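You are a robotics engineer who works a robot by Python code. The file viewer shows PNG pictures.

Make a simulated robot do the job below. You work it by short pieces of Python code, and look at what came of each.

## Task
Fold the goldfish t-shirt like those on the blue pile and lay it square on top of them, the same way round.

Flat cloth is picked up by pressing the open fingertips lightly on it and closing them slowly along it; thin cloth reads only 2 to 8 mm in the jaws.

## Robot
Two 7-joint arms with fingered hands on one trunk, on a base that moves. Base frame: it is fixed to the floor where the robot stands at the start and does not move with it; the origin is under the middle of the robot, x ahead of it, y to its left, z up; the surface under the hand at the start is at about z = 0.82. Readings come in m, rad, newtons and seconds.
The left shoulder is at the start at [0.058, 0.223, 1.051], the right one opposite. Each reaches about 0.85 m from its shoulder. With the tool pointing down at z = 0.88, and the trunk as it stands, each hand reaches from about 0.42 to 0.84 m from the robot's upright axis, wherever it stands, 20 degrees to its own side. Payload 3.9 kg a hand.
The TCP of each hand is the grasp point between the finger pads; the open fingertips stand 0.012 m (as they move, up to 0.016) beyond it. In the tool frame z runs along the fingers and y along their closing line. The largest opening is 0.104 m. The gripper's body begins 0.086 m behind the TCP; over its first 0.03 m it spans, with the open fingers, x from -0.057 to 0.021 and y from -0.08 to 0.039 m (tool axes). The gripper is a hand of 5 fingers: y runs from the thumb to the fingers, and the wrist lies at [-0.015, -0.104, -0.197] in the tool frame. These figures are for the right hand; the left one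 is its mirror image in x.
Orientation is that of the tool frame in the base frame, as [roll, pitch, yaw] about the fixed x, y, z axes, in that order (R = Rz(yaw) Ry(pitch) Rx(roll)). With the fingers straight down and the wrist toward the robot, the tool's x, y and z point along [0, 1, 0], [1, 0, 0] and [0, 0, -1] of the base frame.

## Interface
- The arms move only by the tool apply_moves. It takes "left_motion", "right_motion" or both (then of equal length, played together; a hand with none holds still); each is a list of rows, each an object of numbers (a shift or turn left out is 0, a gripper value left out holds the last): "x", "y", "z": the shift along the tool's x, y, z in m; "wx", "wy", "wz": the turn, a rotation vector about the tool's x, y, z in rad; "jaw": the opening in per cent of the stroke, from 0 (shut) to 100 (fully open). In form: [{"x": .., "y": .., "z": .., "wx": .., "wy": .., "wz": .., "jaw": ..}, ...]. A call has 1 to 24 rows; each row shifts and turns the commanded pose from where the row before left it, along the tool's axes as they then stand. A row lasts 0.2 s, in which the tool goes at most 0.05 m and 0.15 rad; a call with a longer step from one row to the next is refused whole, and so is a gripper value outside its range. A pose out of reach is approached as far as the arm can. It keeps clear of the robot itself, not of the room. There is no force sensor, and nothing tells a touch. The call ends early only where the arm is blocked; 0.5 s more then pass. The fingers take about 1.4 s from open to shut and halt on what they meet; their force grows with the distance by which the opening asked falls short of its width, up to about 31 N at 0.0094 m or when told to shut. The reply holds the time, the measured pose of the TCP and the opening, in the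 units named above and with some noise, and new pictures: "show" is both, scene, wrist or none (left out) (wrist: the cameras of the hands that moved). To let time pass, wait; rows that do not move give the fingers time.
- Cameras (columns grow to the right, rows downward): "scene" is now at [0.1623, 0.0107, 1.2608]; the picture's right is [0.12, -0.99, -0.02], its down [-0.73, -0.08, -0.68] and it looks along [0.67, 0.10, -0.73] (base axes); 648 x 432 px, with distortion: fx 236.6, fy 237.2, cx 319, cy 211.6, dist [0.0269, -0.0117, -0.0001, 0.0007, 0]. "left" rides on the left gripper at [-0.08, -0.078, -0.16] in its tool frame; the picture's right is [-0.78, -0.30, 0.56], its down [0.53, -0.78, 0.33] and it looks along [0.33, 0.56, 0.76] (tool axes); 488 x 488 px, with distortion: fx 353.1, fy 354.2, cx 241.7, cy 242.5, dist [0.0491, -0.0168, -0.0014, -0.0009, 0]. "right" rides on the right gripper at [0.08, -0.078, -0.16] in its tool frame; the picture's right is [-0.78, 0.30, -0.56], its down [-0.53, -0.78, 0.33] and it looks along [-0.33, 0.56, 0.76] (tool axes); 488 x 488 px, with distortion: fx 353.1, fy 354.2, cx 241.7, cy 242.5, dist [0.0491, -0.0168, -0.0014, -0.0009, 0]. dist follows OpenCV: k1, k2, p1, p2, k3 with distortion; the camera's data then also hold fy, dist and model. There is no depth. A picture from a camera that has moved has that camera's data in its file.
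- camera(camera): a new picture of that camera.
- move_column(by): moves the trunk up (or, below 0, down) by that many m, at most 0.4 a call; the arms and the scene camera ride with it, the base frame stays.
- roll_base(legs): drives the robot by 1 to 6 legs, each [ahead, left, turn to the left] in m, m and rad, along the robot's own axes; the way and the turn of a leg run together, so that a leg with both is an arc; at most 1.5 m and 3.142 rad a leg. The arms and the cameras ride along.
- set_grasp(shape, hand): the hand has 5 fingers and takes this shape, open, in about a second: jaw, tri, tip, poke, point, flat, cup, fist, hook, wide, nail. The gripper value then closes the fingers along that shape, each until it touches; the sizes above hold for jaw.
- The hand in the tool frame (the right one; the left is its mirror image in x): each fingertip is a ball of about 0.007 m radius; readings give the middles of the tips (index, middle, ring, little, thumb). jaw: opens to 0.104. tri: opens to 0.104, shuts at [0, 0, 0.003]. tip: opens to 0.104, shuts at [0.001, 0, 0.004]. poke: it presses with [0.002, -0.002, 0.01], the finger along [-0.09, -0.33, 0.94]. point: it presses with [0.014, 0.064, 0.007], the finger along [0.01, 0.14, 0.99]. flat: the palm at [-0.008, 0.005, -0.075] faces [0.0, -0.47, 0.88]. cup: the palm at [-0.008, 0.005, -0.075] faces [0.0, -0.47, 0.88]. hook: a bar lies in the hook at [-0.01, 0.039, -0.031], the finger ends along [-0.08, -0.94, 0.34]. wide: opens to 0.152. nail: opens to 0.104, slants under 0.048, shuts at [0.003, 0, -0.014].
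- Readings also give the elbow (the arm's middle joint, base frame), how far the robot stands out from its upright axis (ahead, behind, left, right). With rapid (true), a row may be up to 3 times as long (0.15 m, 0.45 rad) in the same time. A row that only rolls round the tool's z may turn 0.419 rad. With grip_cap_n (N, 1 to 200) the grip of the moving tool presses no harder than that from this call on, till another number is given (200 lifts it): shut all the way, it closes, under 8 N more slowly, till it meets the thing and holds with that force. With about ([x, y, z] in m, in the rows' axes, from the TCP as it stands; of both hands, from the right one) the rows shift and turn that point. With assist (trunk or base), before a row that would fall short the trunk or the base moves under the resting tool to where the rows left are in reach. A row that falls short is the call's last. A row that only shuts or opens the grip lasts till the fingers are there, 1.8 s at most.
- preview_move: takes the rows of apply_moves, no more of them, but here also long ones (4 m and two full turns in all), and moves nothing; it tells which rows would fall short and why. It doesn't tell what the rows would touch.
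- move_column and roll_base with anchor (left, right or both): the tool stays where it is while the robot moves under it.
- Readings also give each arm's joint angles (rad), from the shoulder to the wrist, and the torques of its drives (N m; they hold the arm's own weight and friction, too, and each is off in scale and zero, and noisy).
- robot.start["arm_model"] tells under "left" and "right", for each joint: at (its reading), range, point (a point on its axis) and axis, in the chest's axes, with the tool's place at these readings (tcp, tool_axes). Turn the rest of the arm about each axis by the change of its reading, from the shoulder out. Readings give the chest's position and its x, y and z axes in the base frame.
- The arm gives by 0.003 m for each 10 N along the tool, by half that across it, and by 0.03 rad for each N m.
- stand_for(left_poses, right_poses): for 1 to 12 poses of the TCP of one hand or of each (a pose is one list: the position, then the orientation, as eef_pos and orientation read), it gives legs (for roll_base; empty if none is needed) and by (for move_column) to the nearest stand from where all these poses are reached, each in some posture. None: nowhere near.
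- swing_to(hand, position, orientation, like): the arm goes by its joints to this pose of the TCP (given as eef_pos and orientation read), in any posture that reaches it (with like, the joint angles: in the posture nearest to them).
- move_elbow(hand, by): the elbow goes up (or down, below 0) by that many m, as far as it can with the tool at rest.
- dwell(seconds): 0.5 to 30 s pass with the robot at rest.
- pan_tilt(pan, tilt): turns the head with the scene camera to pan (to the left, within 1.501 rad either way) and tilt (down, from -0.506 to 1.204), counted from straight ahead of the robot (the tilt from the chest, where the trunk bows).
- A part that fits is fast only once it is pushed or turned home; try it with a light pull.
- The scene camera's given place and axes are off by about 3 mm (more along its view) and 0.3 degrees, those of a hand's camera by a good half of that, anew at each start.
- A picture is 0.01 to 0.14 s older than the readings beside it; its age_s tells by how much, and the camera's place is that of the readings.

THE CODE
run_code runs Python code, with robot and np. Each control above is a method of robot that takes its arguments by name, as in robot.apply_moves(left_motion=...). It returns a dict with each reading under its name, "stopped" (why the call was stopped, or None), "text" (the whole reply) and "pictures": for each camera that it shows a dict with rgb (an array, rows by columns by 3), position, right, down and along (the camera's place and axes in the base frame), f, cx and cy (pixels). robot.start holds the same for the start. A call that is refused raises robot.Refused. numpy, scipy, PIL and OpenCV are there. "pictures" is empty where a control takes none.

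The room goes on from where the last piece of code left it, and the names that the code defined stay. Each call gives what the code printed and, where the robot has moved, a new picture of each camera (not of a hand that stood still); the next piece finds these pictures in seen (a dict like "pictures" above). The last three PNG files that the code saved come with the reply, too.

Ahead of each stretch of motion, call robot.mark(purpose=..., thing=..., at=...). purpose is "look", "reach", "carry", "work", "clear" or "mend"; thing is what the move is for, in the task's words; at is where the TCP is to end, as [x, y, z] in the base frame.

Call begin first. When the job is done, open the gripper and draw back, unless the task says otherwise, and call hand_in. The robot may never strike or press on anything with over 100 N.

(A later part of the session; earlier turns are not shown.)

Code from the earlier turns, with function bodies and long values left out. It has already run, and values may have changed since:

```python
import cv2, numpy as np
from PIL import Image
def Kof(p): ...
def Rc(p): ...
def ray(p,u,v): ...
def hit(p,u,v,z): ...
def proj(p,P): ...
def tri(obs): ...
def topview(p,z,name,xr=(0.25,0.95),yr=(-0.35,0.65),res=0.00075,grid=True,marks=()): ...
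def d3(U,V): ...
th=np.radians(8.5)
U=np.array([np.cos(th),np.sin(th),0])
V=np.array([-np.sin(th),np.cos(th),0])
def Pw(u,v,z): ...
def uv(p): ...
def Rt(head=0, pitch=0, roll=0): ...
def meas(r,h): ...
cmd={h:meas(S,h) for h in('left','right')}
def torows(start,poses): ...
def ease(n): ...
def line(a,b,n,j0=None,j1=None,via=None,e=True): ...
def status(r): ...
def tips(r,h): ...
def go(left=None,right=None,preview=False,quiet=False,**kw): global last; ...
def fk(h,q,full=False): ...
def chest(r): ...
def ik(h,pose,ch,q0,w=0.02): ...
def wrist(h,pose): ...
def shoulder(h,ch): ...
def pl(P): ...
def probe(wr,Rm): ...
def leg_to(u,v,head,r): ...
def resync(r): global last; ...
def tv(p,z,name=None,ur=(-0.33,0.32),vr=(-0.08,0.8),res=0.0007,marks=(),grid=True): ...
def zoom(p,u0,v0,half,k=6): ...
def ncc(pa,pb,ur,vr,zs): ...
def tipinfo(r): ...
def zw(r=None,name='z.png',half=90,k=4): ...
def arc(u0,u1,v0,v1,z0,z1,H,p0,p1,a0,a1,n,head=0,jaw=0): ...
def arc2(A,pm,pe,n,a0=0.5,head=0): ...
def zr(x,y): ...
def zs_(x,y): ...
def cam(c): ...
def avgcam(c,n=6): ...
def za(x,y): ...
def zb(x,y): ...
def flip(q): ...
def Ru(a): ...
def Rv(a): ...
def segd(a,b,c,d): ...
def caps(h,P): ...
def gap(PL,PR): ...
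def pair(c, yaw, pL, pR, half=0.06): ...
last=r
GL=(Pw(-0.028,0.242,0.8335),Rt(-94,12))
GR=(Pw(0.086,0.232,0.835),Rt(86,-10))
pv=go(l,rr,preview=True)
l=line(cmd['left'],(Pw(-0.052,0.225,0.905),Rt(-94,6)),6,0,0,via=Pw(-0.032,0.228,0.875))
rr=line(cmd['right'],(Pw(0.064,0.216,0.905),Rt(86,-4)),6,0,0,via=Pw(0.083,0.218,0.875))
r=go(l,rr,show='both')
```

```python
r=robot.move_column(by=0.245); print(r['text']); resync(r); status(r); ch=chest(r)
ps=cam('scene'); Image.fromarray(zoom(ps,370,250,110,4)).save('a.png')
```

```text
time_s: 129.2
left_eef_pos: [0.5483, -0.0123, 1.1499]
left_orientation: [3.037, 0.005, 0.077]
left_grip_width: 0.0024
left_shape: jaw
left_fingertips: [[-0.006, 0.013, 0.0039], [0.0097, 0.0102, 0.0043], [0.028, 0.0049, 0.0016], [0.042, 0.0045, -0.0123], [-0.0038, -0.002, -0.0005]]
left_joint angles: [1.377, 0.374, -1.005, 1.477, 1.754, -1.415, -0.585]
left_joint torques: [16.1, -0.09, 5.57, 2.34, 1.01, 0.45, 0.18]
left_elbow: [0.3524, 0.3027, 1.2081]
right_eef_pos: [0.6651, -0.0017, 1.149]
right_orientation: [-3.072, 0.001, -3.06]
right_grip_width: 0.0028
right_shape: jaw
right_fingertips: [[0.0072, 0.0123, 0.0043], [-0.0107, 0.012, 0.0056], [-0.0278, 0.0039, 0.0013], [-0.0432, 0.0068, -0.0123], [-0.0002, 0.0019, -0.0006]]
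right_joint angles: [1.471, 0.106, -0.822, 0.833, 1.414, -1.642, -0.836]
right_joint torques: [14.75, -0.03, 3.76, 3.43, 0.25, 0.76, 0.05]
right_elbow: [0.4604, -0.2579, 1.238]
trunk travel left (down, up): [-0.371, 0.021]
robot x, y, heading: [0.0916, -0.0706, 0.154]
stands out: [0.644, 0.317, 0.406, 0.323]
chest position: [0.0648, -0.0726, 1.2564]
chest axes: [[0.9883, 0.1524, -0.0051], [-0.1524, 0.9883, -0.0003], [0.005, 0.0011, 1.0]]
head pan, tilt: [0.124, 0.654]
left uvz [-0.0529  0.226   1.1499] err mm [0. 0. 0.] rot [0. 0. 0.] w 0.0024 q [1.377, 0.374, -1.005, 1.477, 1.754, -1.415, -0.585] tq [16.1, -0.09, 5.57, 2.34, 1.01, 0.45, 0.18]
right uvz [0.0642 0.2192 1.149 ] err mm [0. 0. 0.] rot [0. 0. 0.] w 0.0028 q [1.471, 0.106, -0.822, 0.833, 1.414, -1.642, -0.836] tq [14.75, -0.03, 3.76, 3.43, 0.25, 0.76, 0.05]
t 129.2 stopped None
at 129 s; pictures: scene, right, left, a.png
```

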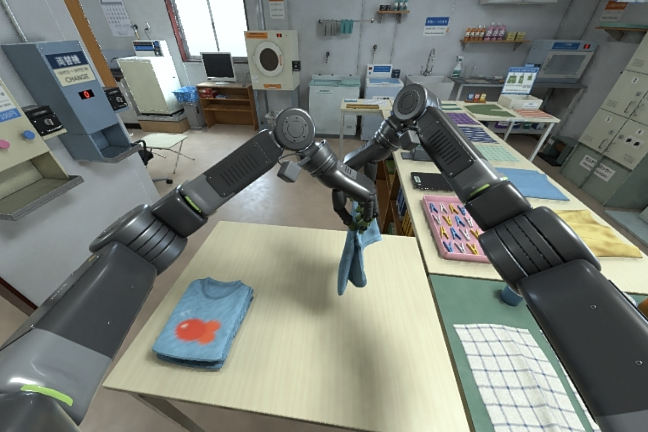

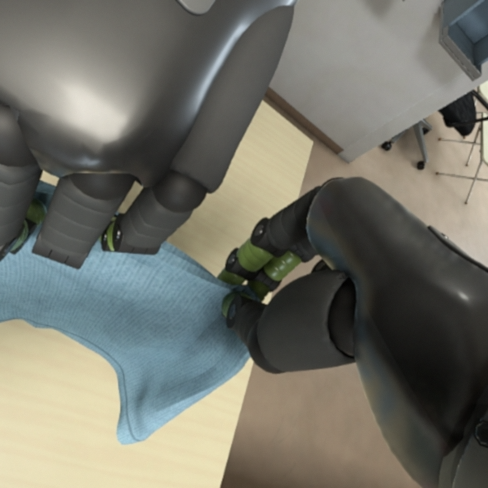

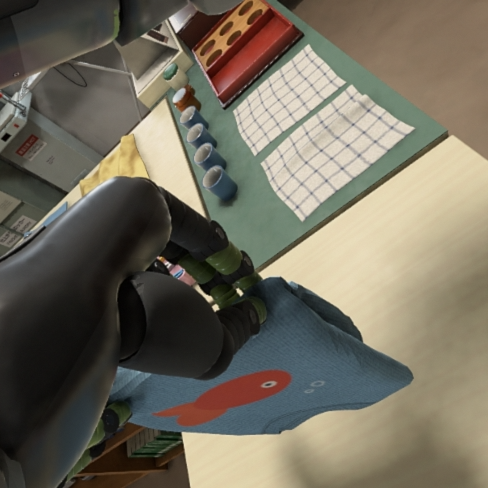

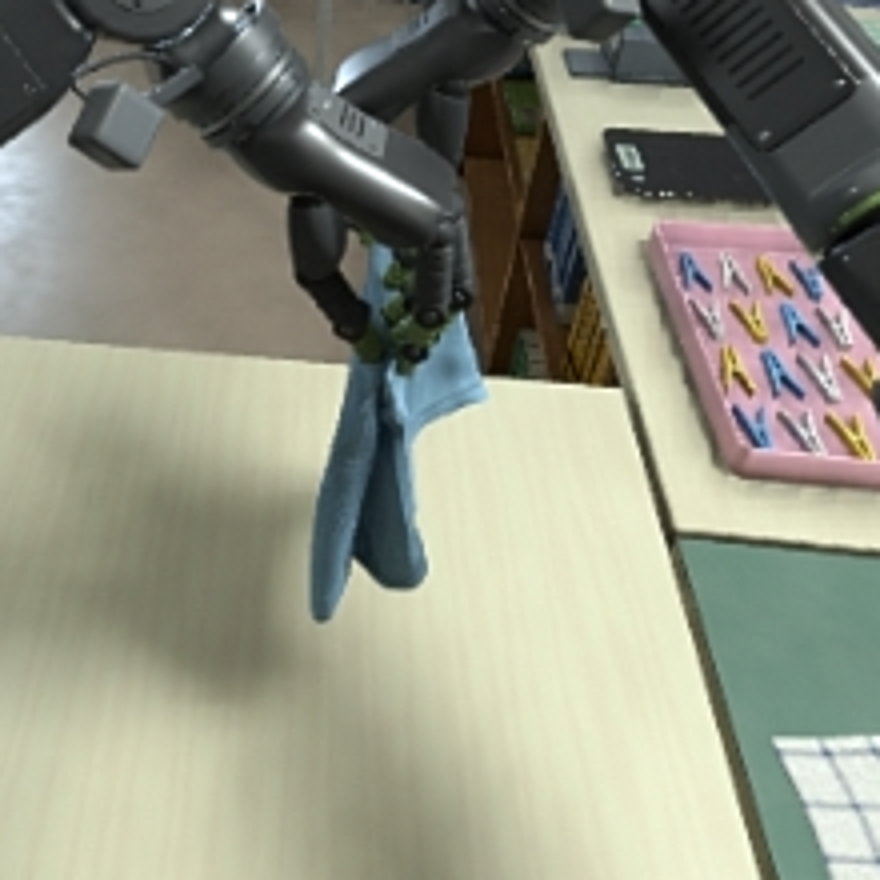

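```python
ps=avgcam('scene'); pl_=avgcam('left'); pr=avgcam('right')
def zc(x,y): return (260+(x+.5)/4-.5,140+(y+.5)/4-.5)
for nm,o in (('hem far corner',[(ps,*zc(486,398)),(pr,125,443)]),('near shoulder',[(ps,*zc(321,620)),(pl_,412,377)]),('hem near',[(ps,*zc(420,580)),(pl_,361,337)])):
    X,e=tri(o); print(nm,np.round(uv(X),3),e)
Image.fromarray(np.hstack([zoom(pl_,270,360,128,4)[:1000],zoom(pr,128,360,128,4)[:1000]])).save('a.png')
Image.fromarray(np.array(Image.fromarray(pl_['rgb'][260:450,230:430]).resize((1200,1140),Image.BICUBIC))).save('b.png')
# how near to the trunk may the last pose lie?
for rel in (0.30,0.34,0.38,0.42):
    PL,PR=pair(Pw(-0.513+rel,0.24,0.895),0,-45,45)
    mid=pair(Pw(-0.02,0.235,1.13),42,-20,14); m2=pair(Pw(0.04,0.24,1.12),0,-45,35)
    t=robot.preview_move(left_motion=torows(cmd['left'],[mid[0]+(None,),m2[0]+(None,),PL+(None,)]),right_motion=torows(cmd['right'],[mid[1]+(None,),m2[1]+(None,),PR+(None,)]))['text']
    print(rel,t.split('left fingertips')[0])
```

```text
hem far corner [0.09  0.133 0.987] [array([-0.5, -0.1]), array([-1.1,  1.7])]
near shoulder [-0.079  0.243  0.94 ] [array([-0.8,  0.3]), array([-2.2, -1.7])]
hem near [-0.058  0.188  0.955] [array([-3.4,  1.7]), array([-8.8, -6.4])]
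0.3 every row is in reach

0.34 every row is in reach

0.38 every row is in reach

0.42 every row is in reach
at 130 s; pictures: scene, b.png
```

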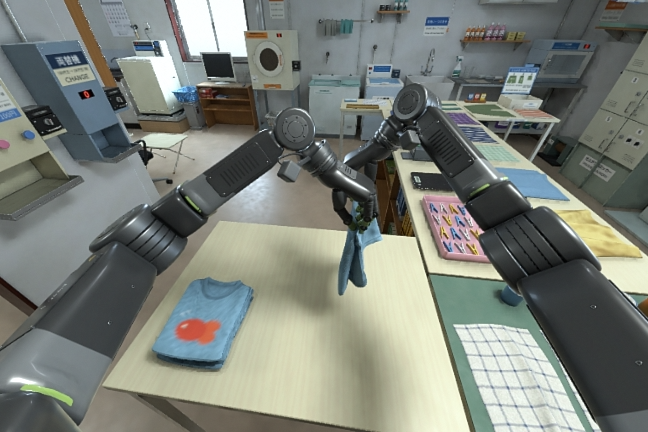

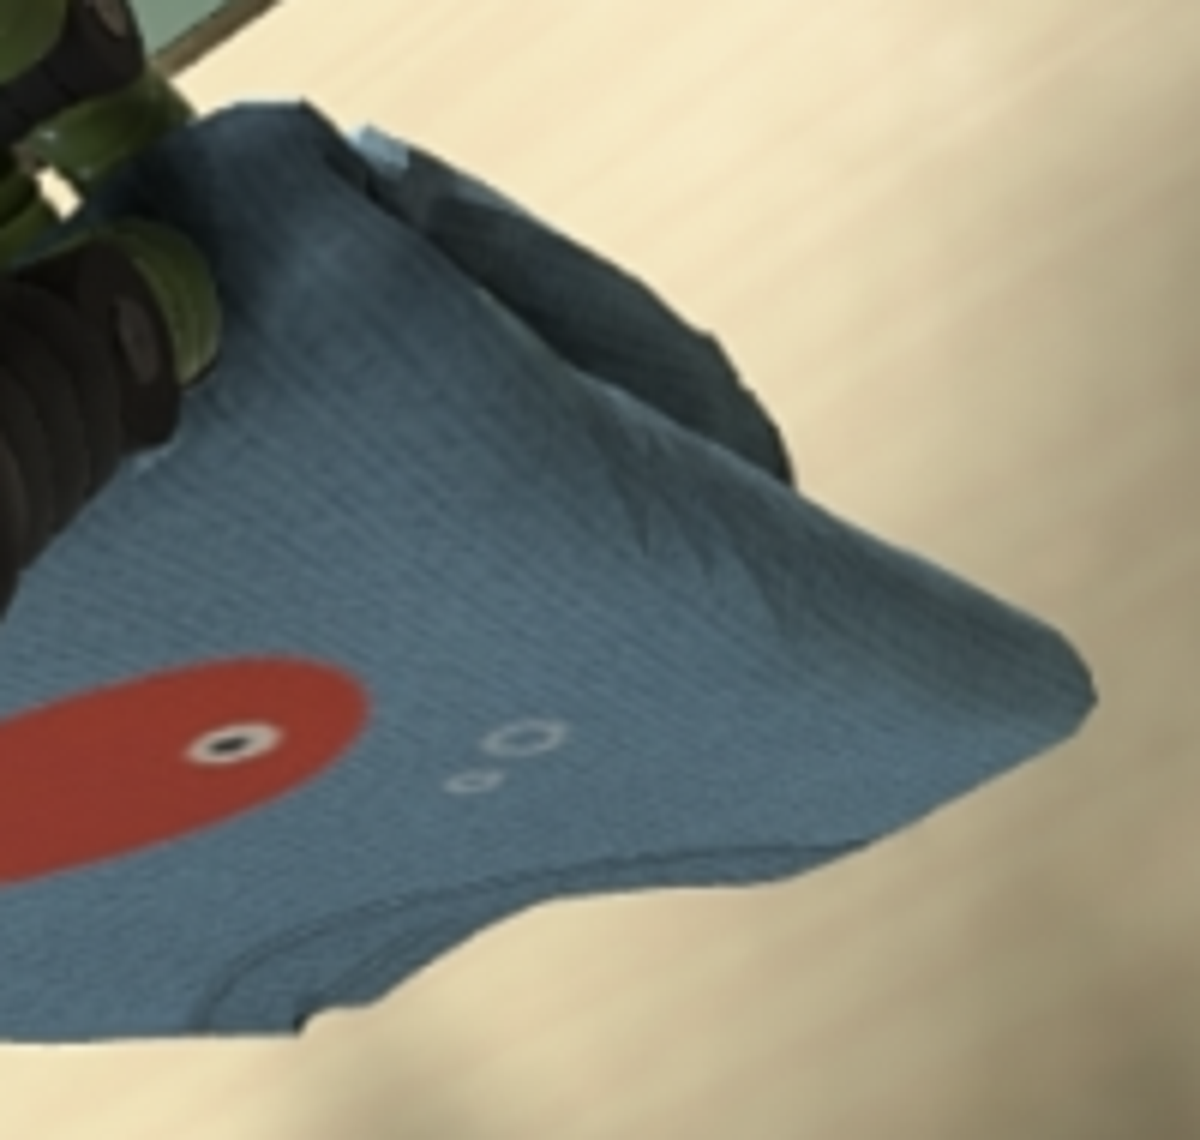

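```python
def pairp(c,yaw,pL,pR,half=0.0585,sk=0.0035):
    a=np.radians(yaw); f=np.cos(a)*U+np.sin(a)*V; n=-np.sin(a)*U+np.cos(a)*V
    return (c+half*n+sk*f,Rt(yaw-180,pL),0),(c-half*n-sk*f,Rt(yaw,pR),0)
c0=(cmd['left'][0]+cmd['right'][0])/2; c1=Pw(0.085,0.32,1.135); via=Pw(-0.03,0.25,1.15)
P_=[]
for t in ease(20):
    c=(1-t)**2*c0+2*t*(1-t)*via+t*t*c1
    P_.append(pairp(c,86*(1-t),6+(-38-6)*t,-4+(40+4)*t,sk=0.003*t))
l=[p[0] for p in P_]; rr=[p[1] for p in P_]
print(np.round(uv(l[0][0]),3),np.round(uv(rr[0][0]),3),min(gap(a,b) for a,b in zip(l,rr)),max(np.linalg.norm([x['wx'],x['wy'],x['wz']]) for x in torows(cmd['left'],l)))
end=[pairp(Pw(0.125,0.32,1.065),0,-42,42),pairp(Pw(-0.16,0.32,0.895),0,-45,45)]
pv=go(l+[e[0] for e in end],rr+[e[1] for e in end],preview=True)
if 'every row' in pv['text']:
    r=go(l,rr,show='both'); print(np.round(uv(r['left_elbow']),3),np.round(uv(r['right_elbow']),3))
    Image.fromarray(zoom(r['pictures']['scene'],320,240,110,4)).save('a.png')
```

```text
[-0.054  0.231  1.149] [0.062 0.218 1.149] (np.float64(0.033), 'palm', 'palm') 0.10808025619404477
every row is in reach
left fingertips at the last pose, as now bent (base frame): [[0.417, 0.129, 0.883], [0.421, 0.114, 0.886], [0.425, 0.096, 0.892], [0.418, 0.081, 0.901], [0.424, 0.127, 0.898]]
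right fingertips at the last pose, as now bent (base frame): [[0.445, 0.014, 0.901], [0.448, -0.003, 0.901], [0.442, -0.022, 0.898], [0.436, -0.038, 0.908], [0.435, 0.005, 0.898]]
left uvz [0.0871 0.3807 1.1375] err mm [-0.9  2.2  2.5] rot [ 0.3 -0.1 -0.1] w 0.0005 q [1.716, 0.318, -1.487, 1.037, 1.604, -1.737, -2.423] tq [17.28, 1.88, 4.3, -0.55, -0.69, -0.26, 0.17]
right uvz [0.0827 0.2607 1.136 ] err mm [ 0.7 -0.8  1. ] rot [-0.2  0.1 -0.1] w 0.0018 q [0.956, 0.098, -0.941, 1.716, -0.265, -1.417, 0.962] tq [11.39, -1.6, 4.5, 3.46, -1.2, 0.18, 0.0]
t 134.8 stopped None
[-0.192  0.545  1.303] [-0.228 -0.002  1.079]
at 135 s; pictures: scene, right, left, a.png
```

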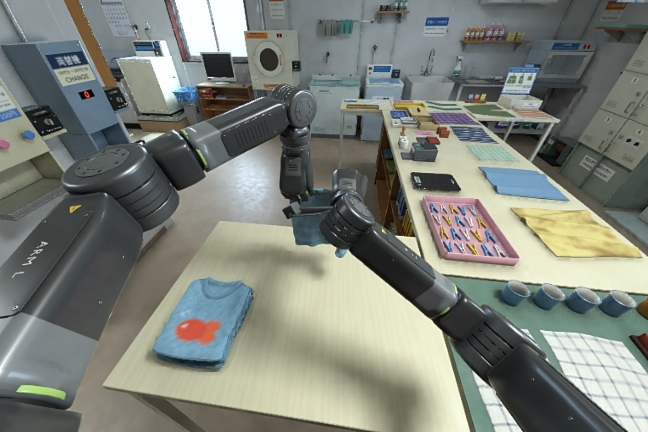

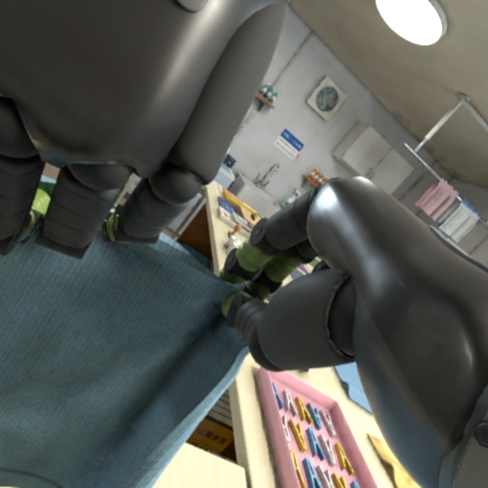

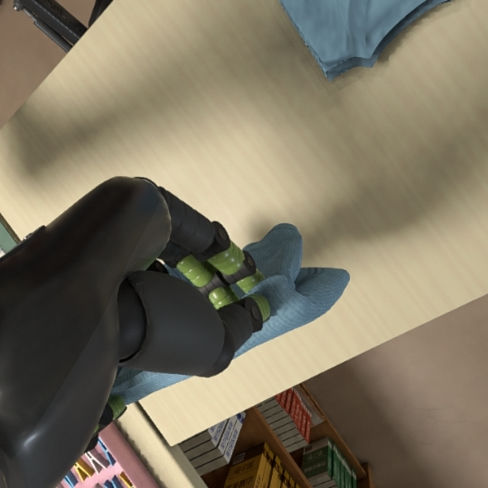

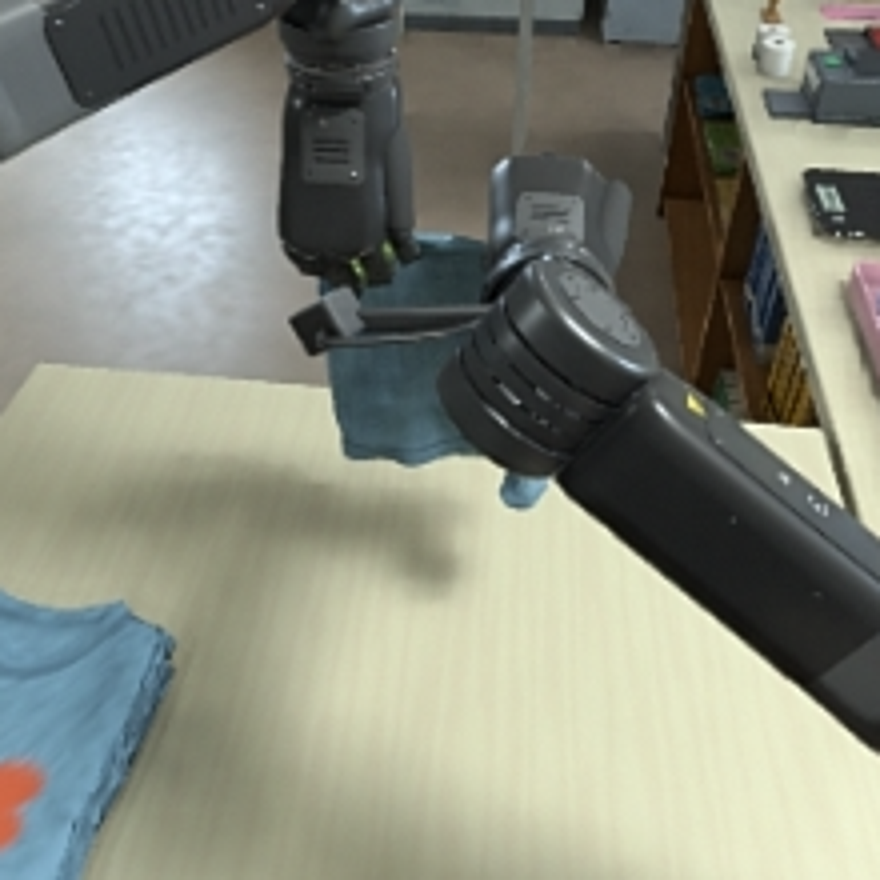

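```python
x,y,a=last['robot x, y, heading']; print(uv([x,y,0]),a-th)
lg=leg_to(-0.58,0.52,np.degrees(a-th),last); lg[2]=0.0; print(lg)
r=robot.roll_base(legs=[lg]); print(r['text']); resync(r); status(r); ch=chest(r)
ps=avgcam('scene'); pl_=avgcam('left'); pr=avgcam('right')
Image.fromarray(zoom(ps,320,270,120,4)).save('a.png')
Image.fromarray(np.hstack([tv(ps,0.871,None,(-0.3,0.05),(0.45,0.78),0.0005),tv(pl_,0.871,None,(-0.3,0.05),(0.45,0.78),0.0005)])).save('b.png')
```

```text
[-0.513177    0.23584292  0.        ] 0.005647013580481974
[-0.06521730122276584, 0.28452989617954455, 0.0]
time_s: 139.3
left_eef_pos: [0.5599, 0.4294, 1.1381]
left_orientation: [-2.475, 0.007, -1.43]
left_grip_width: 0.0005
left_shape: jaw
left_fingertips: [[-0.0061, 0.0126, 0.0061], [0.012, 0.0081, 0.004], [0.0274, 0.0025, 0.0009], [0.0431, 0.0024, -0.0115], [-0.0051, -0.0028, 0.0]]
left_joint angles: [1.716, 0.314, -1.489, 1.035, 1.604, -1.737, -2.423]
left_joint torques: [17.56, 2.54, 5.21, -0.62, -0.55, -0.32, 0.23]
left_elbow: [0.2582, 0.5549, 1.3025]
right_eef_pos: [0.5708, 0.3099, 1.1362]
right_orientation: [2.447, 0.0, 1.715]
right_grip_width: 0.0008
right_shape: jaw
right_fingertips: [[0.0061, 0.0125, 0.0048], [-0.0121, 0.0097, 0.0058], [-0.0282, 0.0018, 0.0011], [-0.0419, 0.0049, -0.0118], [-0.0012, 0.0018, -0.0008]]
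right_joint angles: [0.955, 0.099, -0.941, 1.717, -0.264, -1.415, 0.962]
right_joint torques: [11.64, -1.91, 4.62, 3.43, -1.29, 0.05, -0.01]
right_elbow: [0.2989, 0.0135, 1.0779]
trunk travel left (down, up): [-0.371, 0.021]
robot x, y, heading: [-0.0139, 0.2036, 0.145]
stands out: [0.624, 0.317, 0.374, 0.307]
chest position: [-0.0421, 0.1994, 1.2564]
chest axes: [[0.9887, 0.1495, -0.0053], [-0.1495, 0.9888, 0.0014], [0.0054, -0.0006, 1.0]]
head pan, tilt: [0.124, 0.654]
left uvz [0.0239 0.6611 1.1381] err mm [0. 0. 0.] rot [0. 0. 0.] w 0.0005 q [1.716, 0.314, -1.489, 1.035, 1.604, -1.737, -2.423] tq [17.56, 2.54, 5.21, -0.62, -0.55, -0.32, 0.23]
right uvz [0.017  0.5413 1.1362] err mm [0. 0. 0.] rot [0. 0. 0.] w 0.0008 q [0.955, 0.099, -0.941, 1.717, -0.264, -1.415, 0.962] tq [11.64, -1.91, 4.62, 3.43, -1.29, 0.05, -0.01]
t 139.3 stopped None
at 141 s; pictures: scene, right, left, a.png, b.png
```

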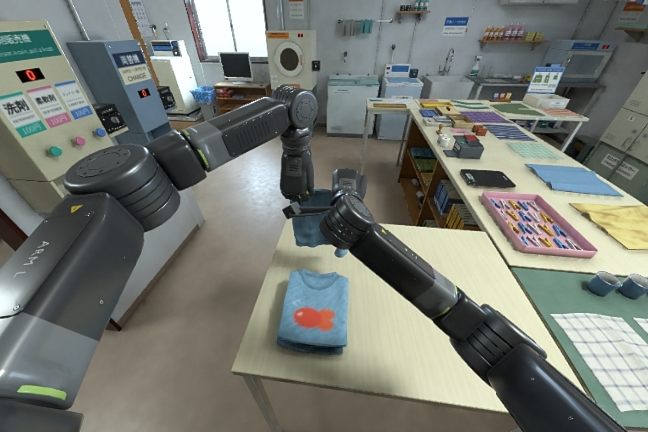

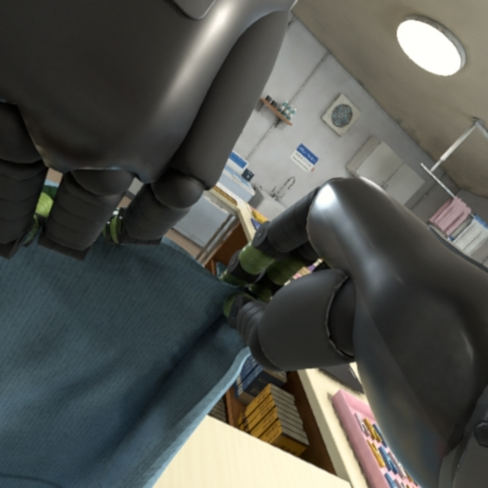

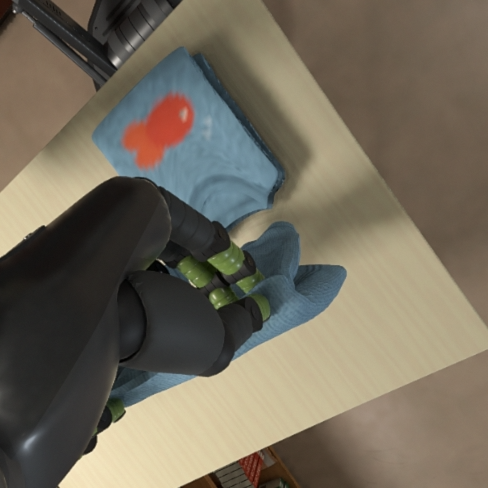

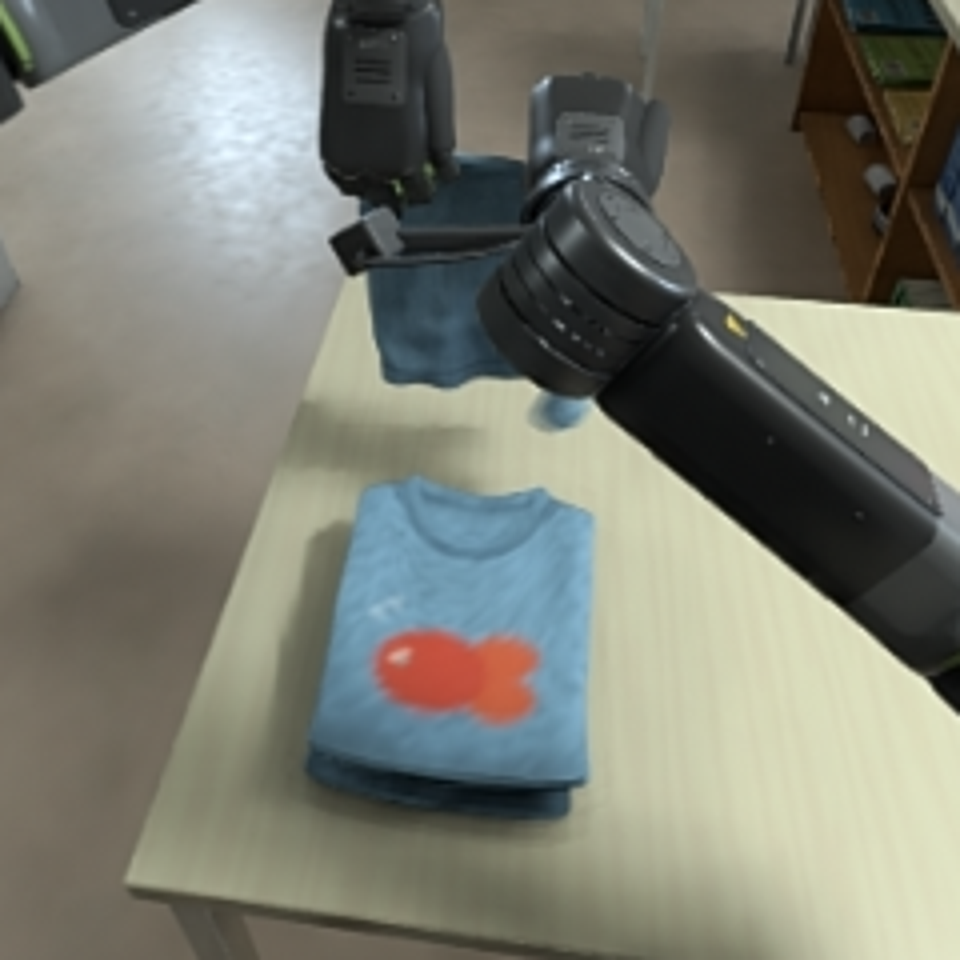

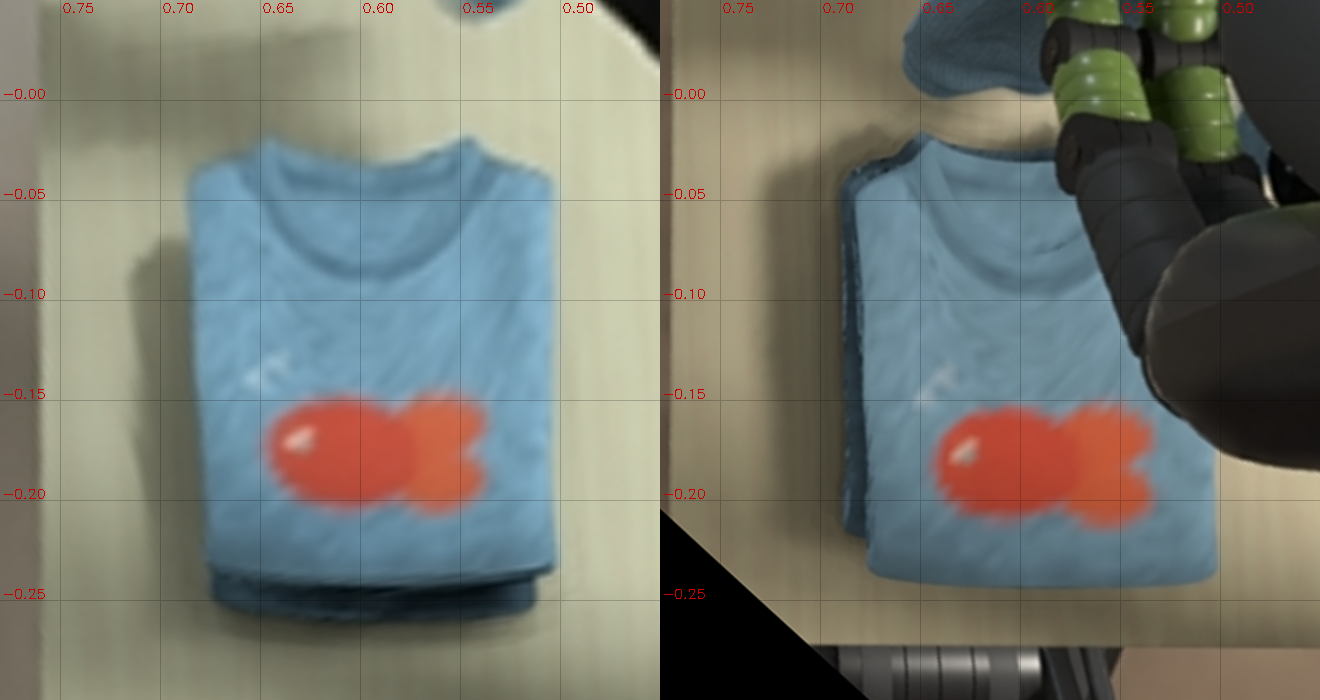

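```python
vc=0.596
c0=(cmd['left'][0]+cmd['right'][0])/2
P_=[]
for t in ease(5):
    c=(1-t)**2*c0+2*t*(1-t)*Pw(0.07,vc,1.11)+t*t*Pw(0.055,vc,1.068); P_.append(pairp(c,0,-38-4*t,40+2*t,sk=0.003))
for t in ease(17):
    c=(1-t)**2*Pw(0.055,vc,1.068)+2*t*(1-t)*Pw(-0.10,vc,0.94)+t*t*Pw(-0.188,vc,0.912); P_.append(pairp(c,0,-42-6*t,42+6*t,sk=0.003))
l=[p[0] for p in P_]; rr=[p[1] for p in P_]
e=pairp(Pw(-0.235,vc,0.893),0,-52,55,sk=0.003)
pv=go(l+[e[0]],rr+[e[1]],preview=True)
robot.mark(purpose='carry',thing='goldfish t-shirt onto the blue pile',at=[float(x) for x in e[1][0]])
if 'every row' in pv['text']:
    r=go(l,rr,show='both'); print(np.round(uv(r['left_elbow']),3),np.round(uv(r['right_elbow']),3))
    P12=r['pictures']
    Image.fromarray(zoom(P12['scene'],320,310,80,6)).save('a.png')
    Image.fromarray(np.hstack([tv(P12[c],0.89,None,(-0.3,0.1),(0.45,0.75),0.0005) for c in('scene','left')])).save('b.png')
```

```text
every row is in reach
left fingertips at the last pose, as now bent (base frame): [[0.301, 0.393, 0.878], [0.306, 0.375, 0.883], [0.309, 0.359, 0.889], [0.301, 0.343, 0.897], [0.306, 0.392, 0.894]]
right fingertips at the last pose, as now bent (base frame): [[0.329, 0.279, 0.899], [0.331, 0.261, 0.898], [0.325, 0.244, 0.894], [0.319, 0.228, 0.904], [0.32, 0.27, 0.895]]
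left uvz [-0.1874  0.6571  0.9121] err mm [-2.4  2.6  0.1] rot [-0.1 -0.  -0.1] w 0.0005 q [1.307, 0.668, -1.744, 2.096, 1.019, -1.374, -1.628] tq [12.47, 1.3, 5.13, 1.6, -0.12, -0.46, 0.18]
right uvz [-0.1924  0.5409  0.911 ] err mm [-1.4  3.4 -1. ] rot [-0.2 -0.4  0.2] w 0.0008 q [0.312, 0.284, -1.363, 1.895, -1.105, -1.407, 1.45] tq [4.56, -2.36, 3.04, 5.43, -1.0, -0.28, -0.01]
t 146.3 stopped None
[-0.313  0.937  1.183] [-0.469  0.227  0.954]
at 146 s; pictures: scene, right, left, a.png, b.png
```

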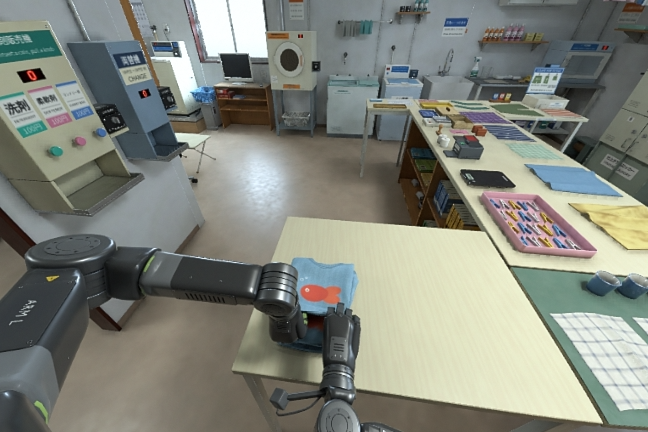

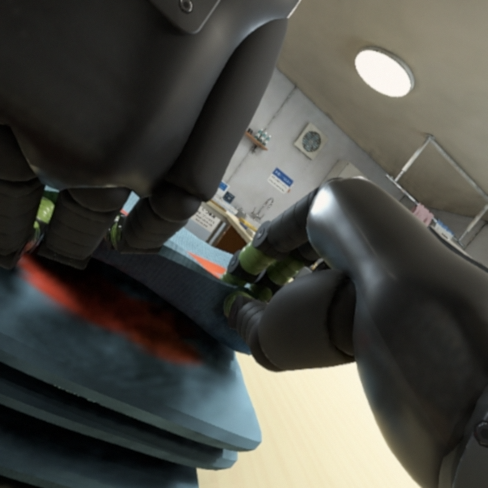

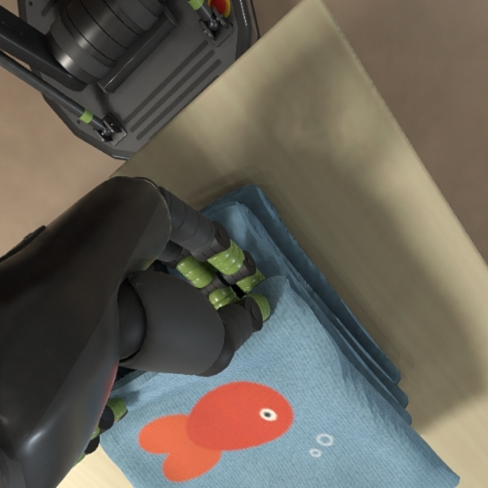

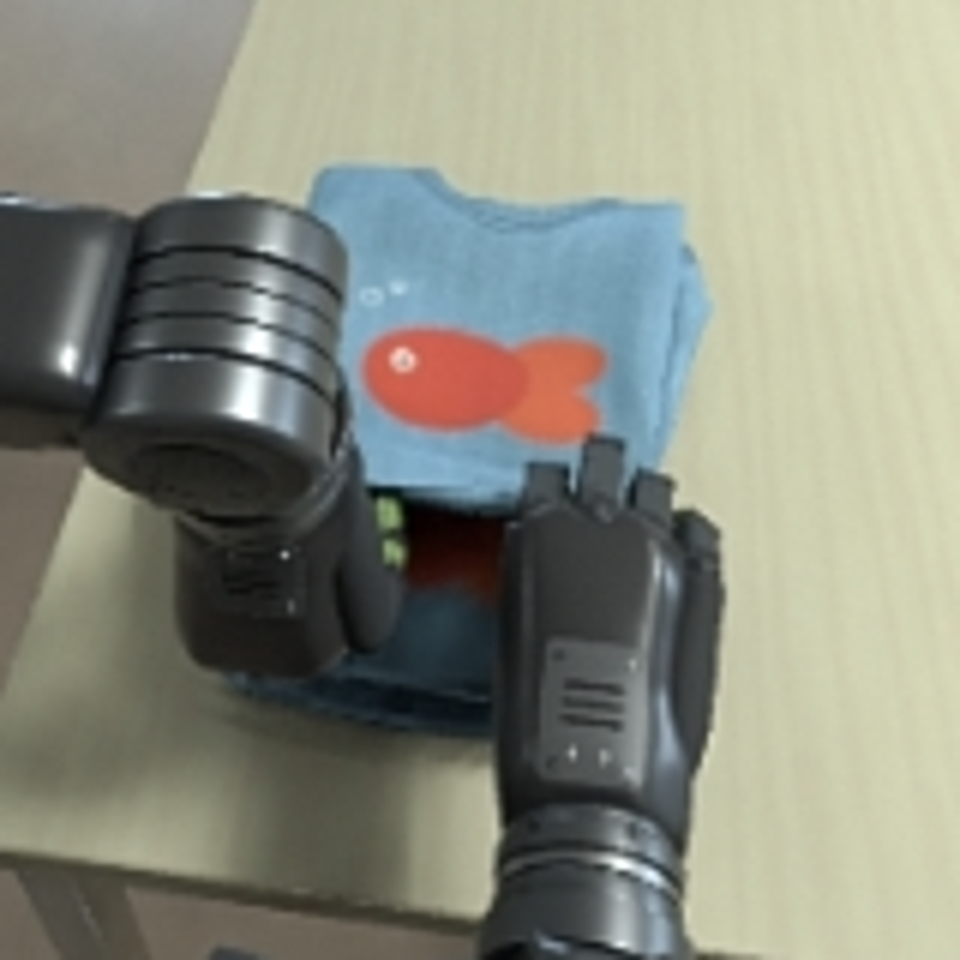

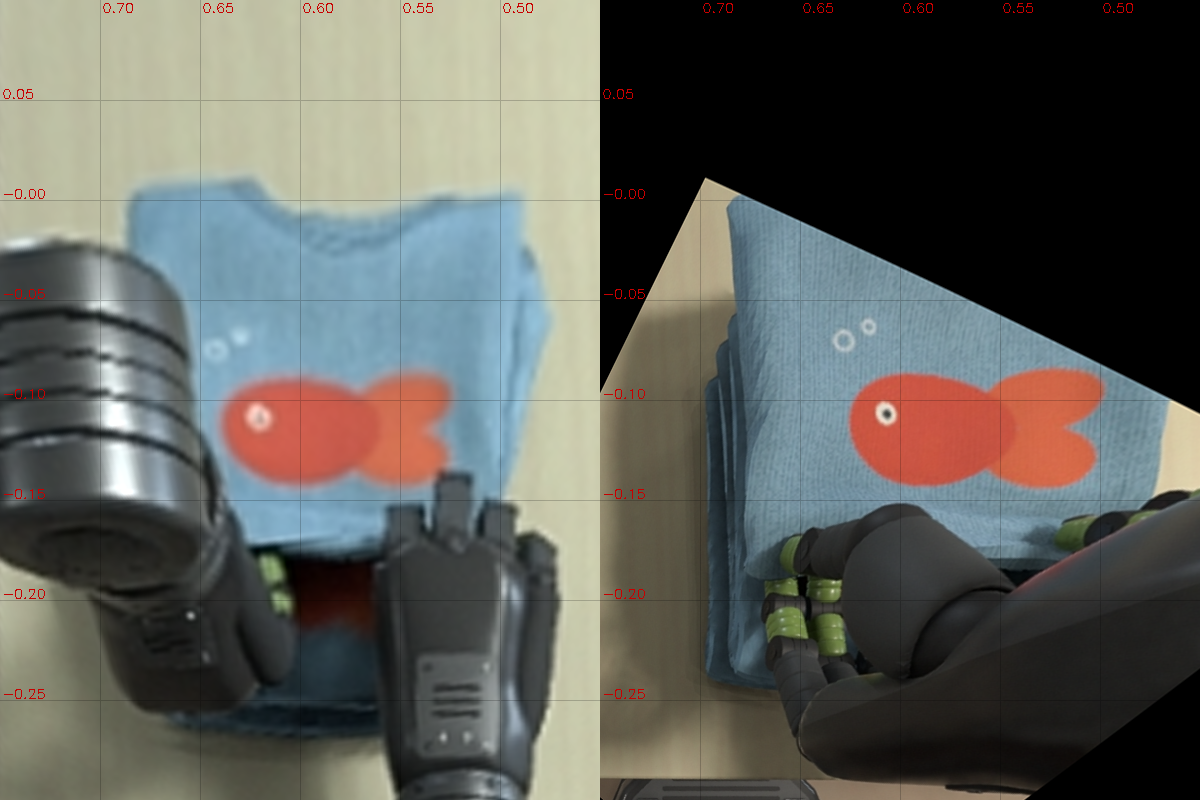

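```python
def red_feats(p,z,ur=(-0.26,-0.05),vr=(0.48,0.68),res=0.0005):
    im=tv(p,z,None,ur,vr,res,grid=False).astype(int); m=((im[...,0]-im[...,2])>55)&((im[...,0]-im[...,1])>45)
    n,lab,st,cen=cv2.connectedComponentsWithStats(m.astype(np.uint8)); k=1+np.argmax(st[1:,4]); x,y,w,h,_=st[k]
    return dict(u=(round(ur[1]-(y+h)*res,4),round(ur[1]-y*res,4)),v=(round(vr[1]-(x+w)*res,4),round(vr[1]-x*res,4)),c=(round(ur[1]-cen[k][1]*res,4),round(vr[1]-cen[k][0]*res,4)))
for z in (0.87,0.874,0.878): print('pile',z,red_feats(ps,z),red_feats(pl_,z))
PileS,PileL=ps,pl_
def zs6(x,y): return (240+(x+.5)/6-.5,230+(y+.5)/6-.5)
for nm,a,b in (('eye',(402,359),(267.5,414.5)),('bubble',(372,296),(324.5,441)),('bubble2',(398,288),(315.5,453)),('notch',(575,390),(165,453)),('sh L',(318,172),(459,480))):
    X,e=tri([(P12['scene'],*zs6(*a)),(P12['left'],*b)]); print(nm,np.round(uv(X),4),e)
```

```text
pile 0.87 {'u': (np.float64(-0.2045), np.float64(-0.1485)), 'v': (np.float64(0.539), np.float64(0.6445)), 'c': (np.float64(-0.1757), np.float64(0.5902))} {'u': (np.float64(-0.2135), np.float64(-0.1535)), 'v': (np.float64(0.5345), np.float64(0.6415)), 'c': (np.float64(-0.1822), np.float64(0.586))}
pile 0.874 {'u': (np.float64(-0.2065), np.float64(-0.151)), 'v': (np.float64(0.539), np.float64(0.644)), 'c': (np.float64(-0.1778), np.float64(0.5898))} {'u': (np.float64(-0.2115), np.float64(-0.1525)), 'v': (np.float64(0.536), np.float64(0.6425)), 'c': (np.float64(-0.1807), np.float64(0.5875))}
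pile 0.878 {'u': (np.float64(-0.2085), np.float64(-0.1535)), 'v': (np.float64(0.539), np.float64(0.643)), 'c': (np.float64(-0.1799), np.float64(0.5895))} {'u': (np.float64(-0.21), np.float64(-0.1515)), 'v': (np.float64(0.538), np.float64(0.6435)), 'c': (np.float64(-0.1792), np.float64(0.5889))}
eye [-0.1196  0.6187  0.9068] [array([-0. ,  0.1]), array([0.1, 0.3])]
bubble [-0.0881  0.6387  0.9088] [array([-0. , -0.1]), array([-0.3, -0.4])]
bubble2 [-0.0809  0.6273  0.9073] [array([-0. , -0.1]), array([-0.3, -0.4])]
notch [-0.1281  0.538   0.9092] [array([-0. ,  0.4]), array([0.5, 1.4])]
sh L [4.000e-04 6.855e-01 8.892e-01] [array([0.1, 0.2]), array([1. , 0.8])]
at 146 s; pictures: none, as the robot has not moved
```

```python
E=pairp(Pw(-0.235,0.602,0.899),3,-52,54,sk=0.003)
l=line(cmd['left'],E[0],7,0,0); rr=line(cmd['right'],E[1],7,0,0)
pv=go(l,rr,preview=True)
if 'every row' in pv['text']:
    r=go(l,rr,show='both'); tipinfo(r); print(np.round(uv(r['left_elbow']),3),np.round(uv(r['right_elbow']),3))
    P13=r['pictures']
    def outline(im,p,z,k,u0,v0):
        pts=[(-0.24,0.503),(-0.04,0.503),(-0.02,0.546),(-0.033,0.595),(-0.02,0.646),(-0.04,0.685),(-0.238,0.677),(-0.24,0.503)]
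        q=proj(p,[Pw(a,b,z) for a,b in pts]); q=((q-[u0,v0]+0.5)*k).astype(np.int32)
        im=np.ascontiguousarray(im); cv2.polylines(im,[q],False,(255,255,0),1); return im
    Image.fromarray(outline(zoom(P13['scene'],320,310,80,6),P13['scene'],0.895,6,240,230)).save('a.png')
    Image.fromarray(np.hstack([tv(P13[c],0.9,None,(-0.3,0.1),(0.45,0.75),0.0005) for c in('scene','left')])).save('b.png')
```

```text
every row is in reach
left fingertips at the last pose, as now bent (base frame): [[0.297, 0.399, 0.884], [0.302, 0.38, 0.89], [0.306, 0.366, 0.895], [0.299, 0.348, 0.903], [0.302, 0.397, 0.9]]
right fingertips at the last pose, as now bent (base frame): [[0.331, 0.285, 0.905], [0.334, 0.268, 0.904], [0.329, 0.25, 0.9], [0.323, 0.234, 0.91], [0.322, 0.277, 0.901]]
left uvz [-0.238  0.662  0.899] err mm [-2.9  1.5  0. ] rot [ 0.   0.1 -0.1] w 0.0001 q [1.225, 0.684, -1.805, 2.265, 0.808, -1.452, -1.398] tq [9.51, 1.22, 3.93, 3.07, 0.11, -0.21, 0.19]
right uvz [-0.2359  0.5473  0.8987] err mm [-1.   3.9 -0.3] rot [-0.3 -0.2 -0.3] w 0.0008 q [0.239, 0.309, -1.464, 1.861, -1.319, -1.421, 1.562] tq [3.52, -1.78, 2.45, 5.61, -0.8, -0.21, 0.03]
t 148.1 stopped None
left [[-0.2421, 0.6673, 0.8849], [-0.2392, 0.65, 0.8901], [-0.2375, 0.6349, 0.8955], [-0.2365, 0.6656, 0.9013]] tool z [0.0056, 0.004, 0.0014, -0.0115, -0.0001]
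right [[-0.2248, 0.553, 0.9053], [-0.225, 0.5357, 0.9032], [-0.2321, 0.5198, 0.9005], [-0.2354, 0.5461, 0.9006]] tool z [0.0053, 0.0058, 0.0011, -0.0118, -0.0008]
[-0.322  0.939  1.16 ] [-0.491  0.219  0.95 ]
at 148 s; pictures: scene, right, left, a.png, b.png
```

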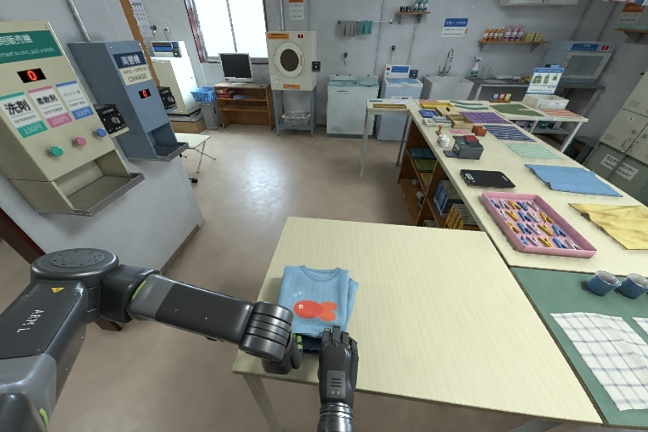

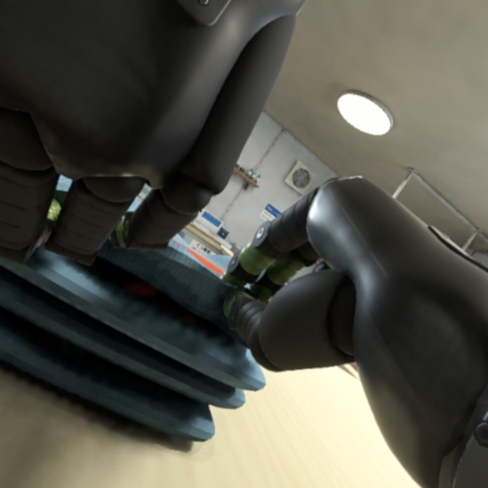

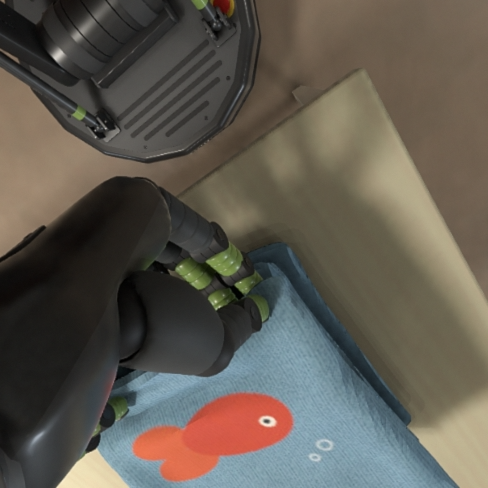

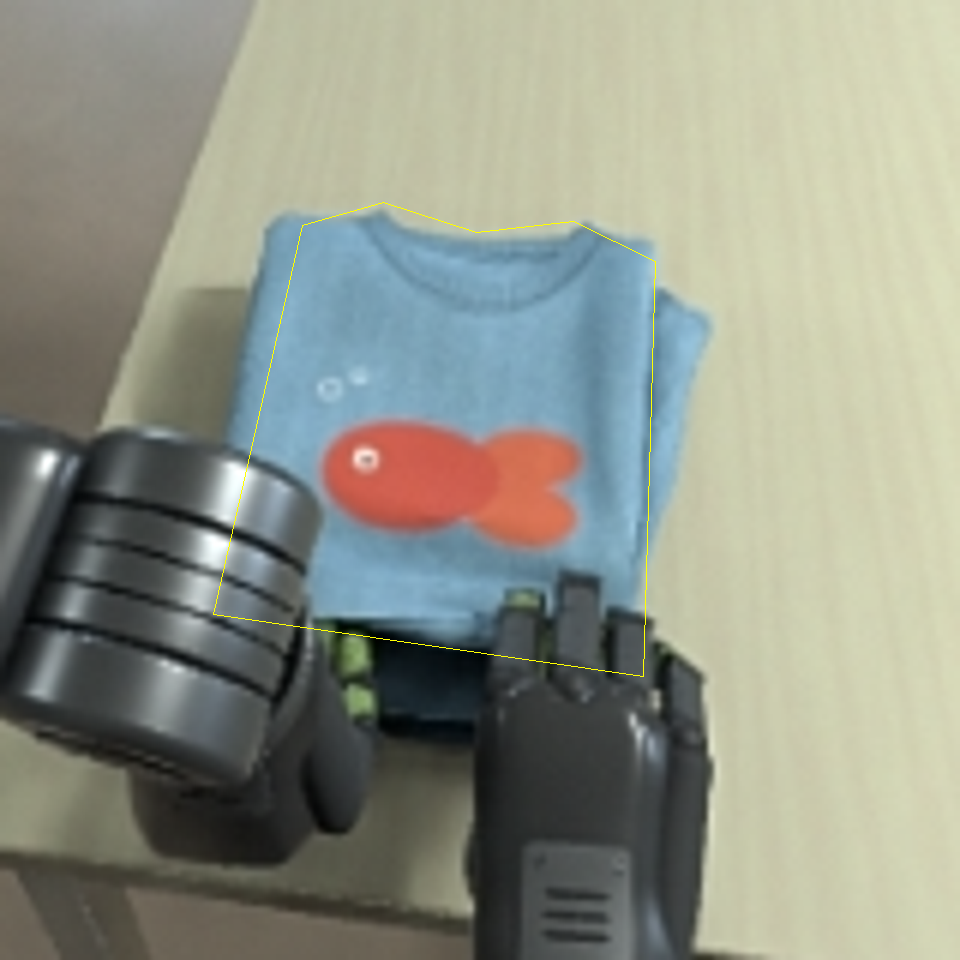

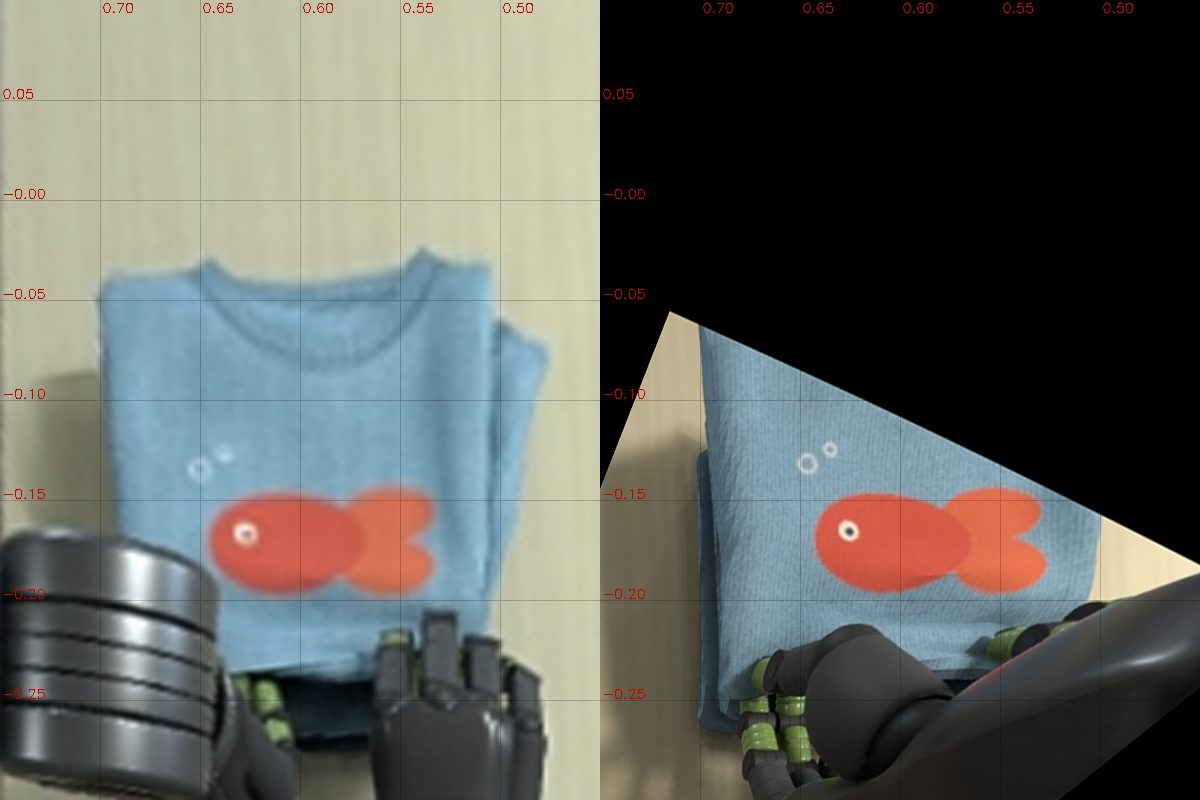

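```python
robot.mark(purpose='clear',thing='goldfish t-shirt on the blue pile',at=[float(x) for x in Pw(-0.29,0.54,0.92)])
E1=pairp(Pw(-0.24,0.602,0.901),3,-52,54,sk=0.003); E2=pairp(Pw(-0.285,0.602,0.915),3,-46,46,half=0.064,sk=0.003)
l=line(cmd['left'],E1[0],4,0,24); rr=line(cmd['right'],E1[1],4,0,24)
l+=line(E1[0],E2[0],5,24,28,via=E1[0][0]-0.03*U); rr+=line(E1[1],E2[1],5,24,28,via=E1[1][0]-0.03*U)
pv=go(l,rr,preview=True)
if 'every row' in pv['text']:
    r=go(l,rr,show='both'); print(np.round(uv(r['left_elbow']),3),np.round(uv(r['right_elbow']),3))
    P14=r['pictures']
    Image.fromarray(outline(zoom(P14['scene'],320,310,80,6),P14['scene'],0.895,6,240,230)).save('a.png')
    Image.fromarray(np.hstack([tv(P14[c],0.895,None,(-0.3,0.05),(0.45,0.75),0.0005) for c in('scene','left')])).save('b.png')
```

```text
every row is in reach
left fingertips at the last pose, as now bent (base frame): [[0.245, 0.395, 0.901], [0.251, 0.378, 0.906], [0.255, 0.364, 0.911], [0.249, 0.346, 0.92], [0.251, 0.395, 0.916]]
right fingertips at the last pose, as now bent (base frame): [[0.284, 0.272, 0.919], [0.286, 0.255, 0.918], [0.281, 0.238, 0.916], [0.276, 0.222, 0.926], [0.274, 0.264, 0.916]]
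left uvz [-0.2873  0.6679  0.9141] err mm [-2.   1.8 -0.9] rot [ 0.2  0.1 -0.2] w 0.0295 q [1.23, 0.717, -1.784, 2.386, 0.923, -1.506, -1.358] tq [9.54, 0.56, 4.37, 2.6, -0.04, 0.01, 0.12]
right uvz [-0.284   0.5411  0.9162] err mm [0.6 3.2 1.2] rot [-0.3 -0.1 -0.3] w 0.0293 q [0.164, 0.328, -1.482, 2.059, -1.243, -1.494, 1.382] tq [2.89, -2.01, 2.24, 5.97, -0.94, 0.32, 0.09]
t 151.2 stopped None
[-0.328  0.949  1.165] [-0.515  0.215  0.945]
at 151 s; pictures: scene, right, left, a.png, b.png
```

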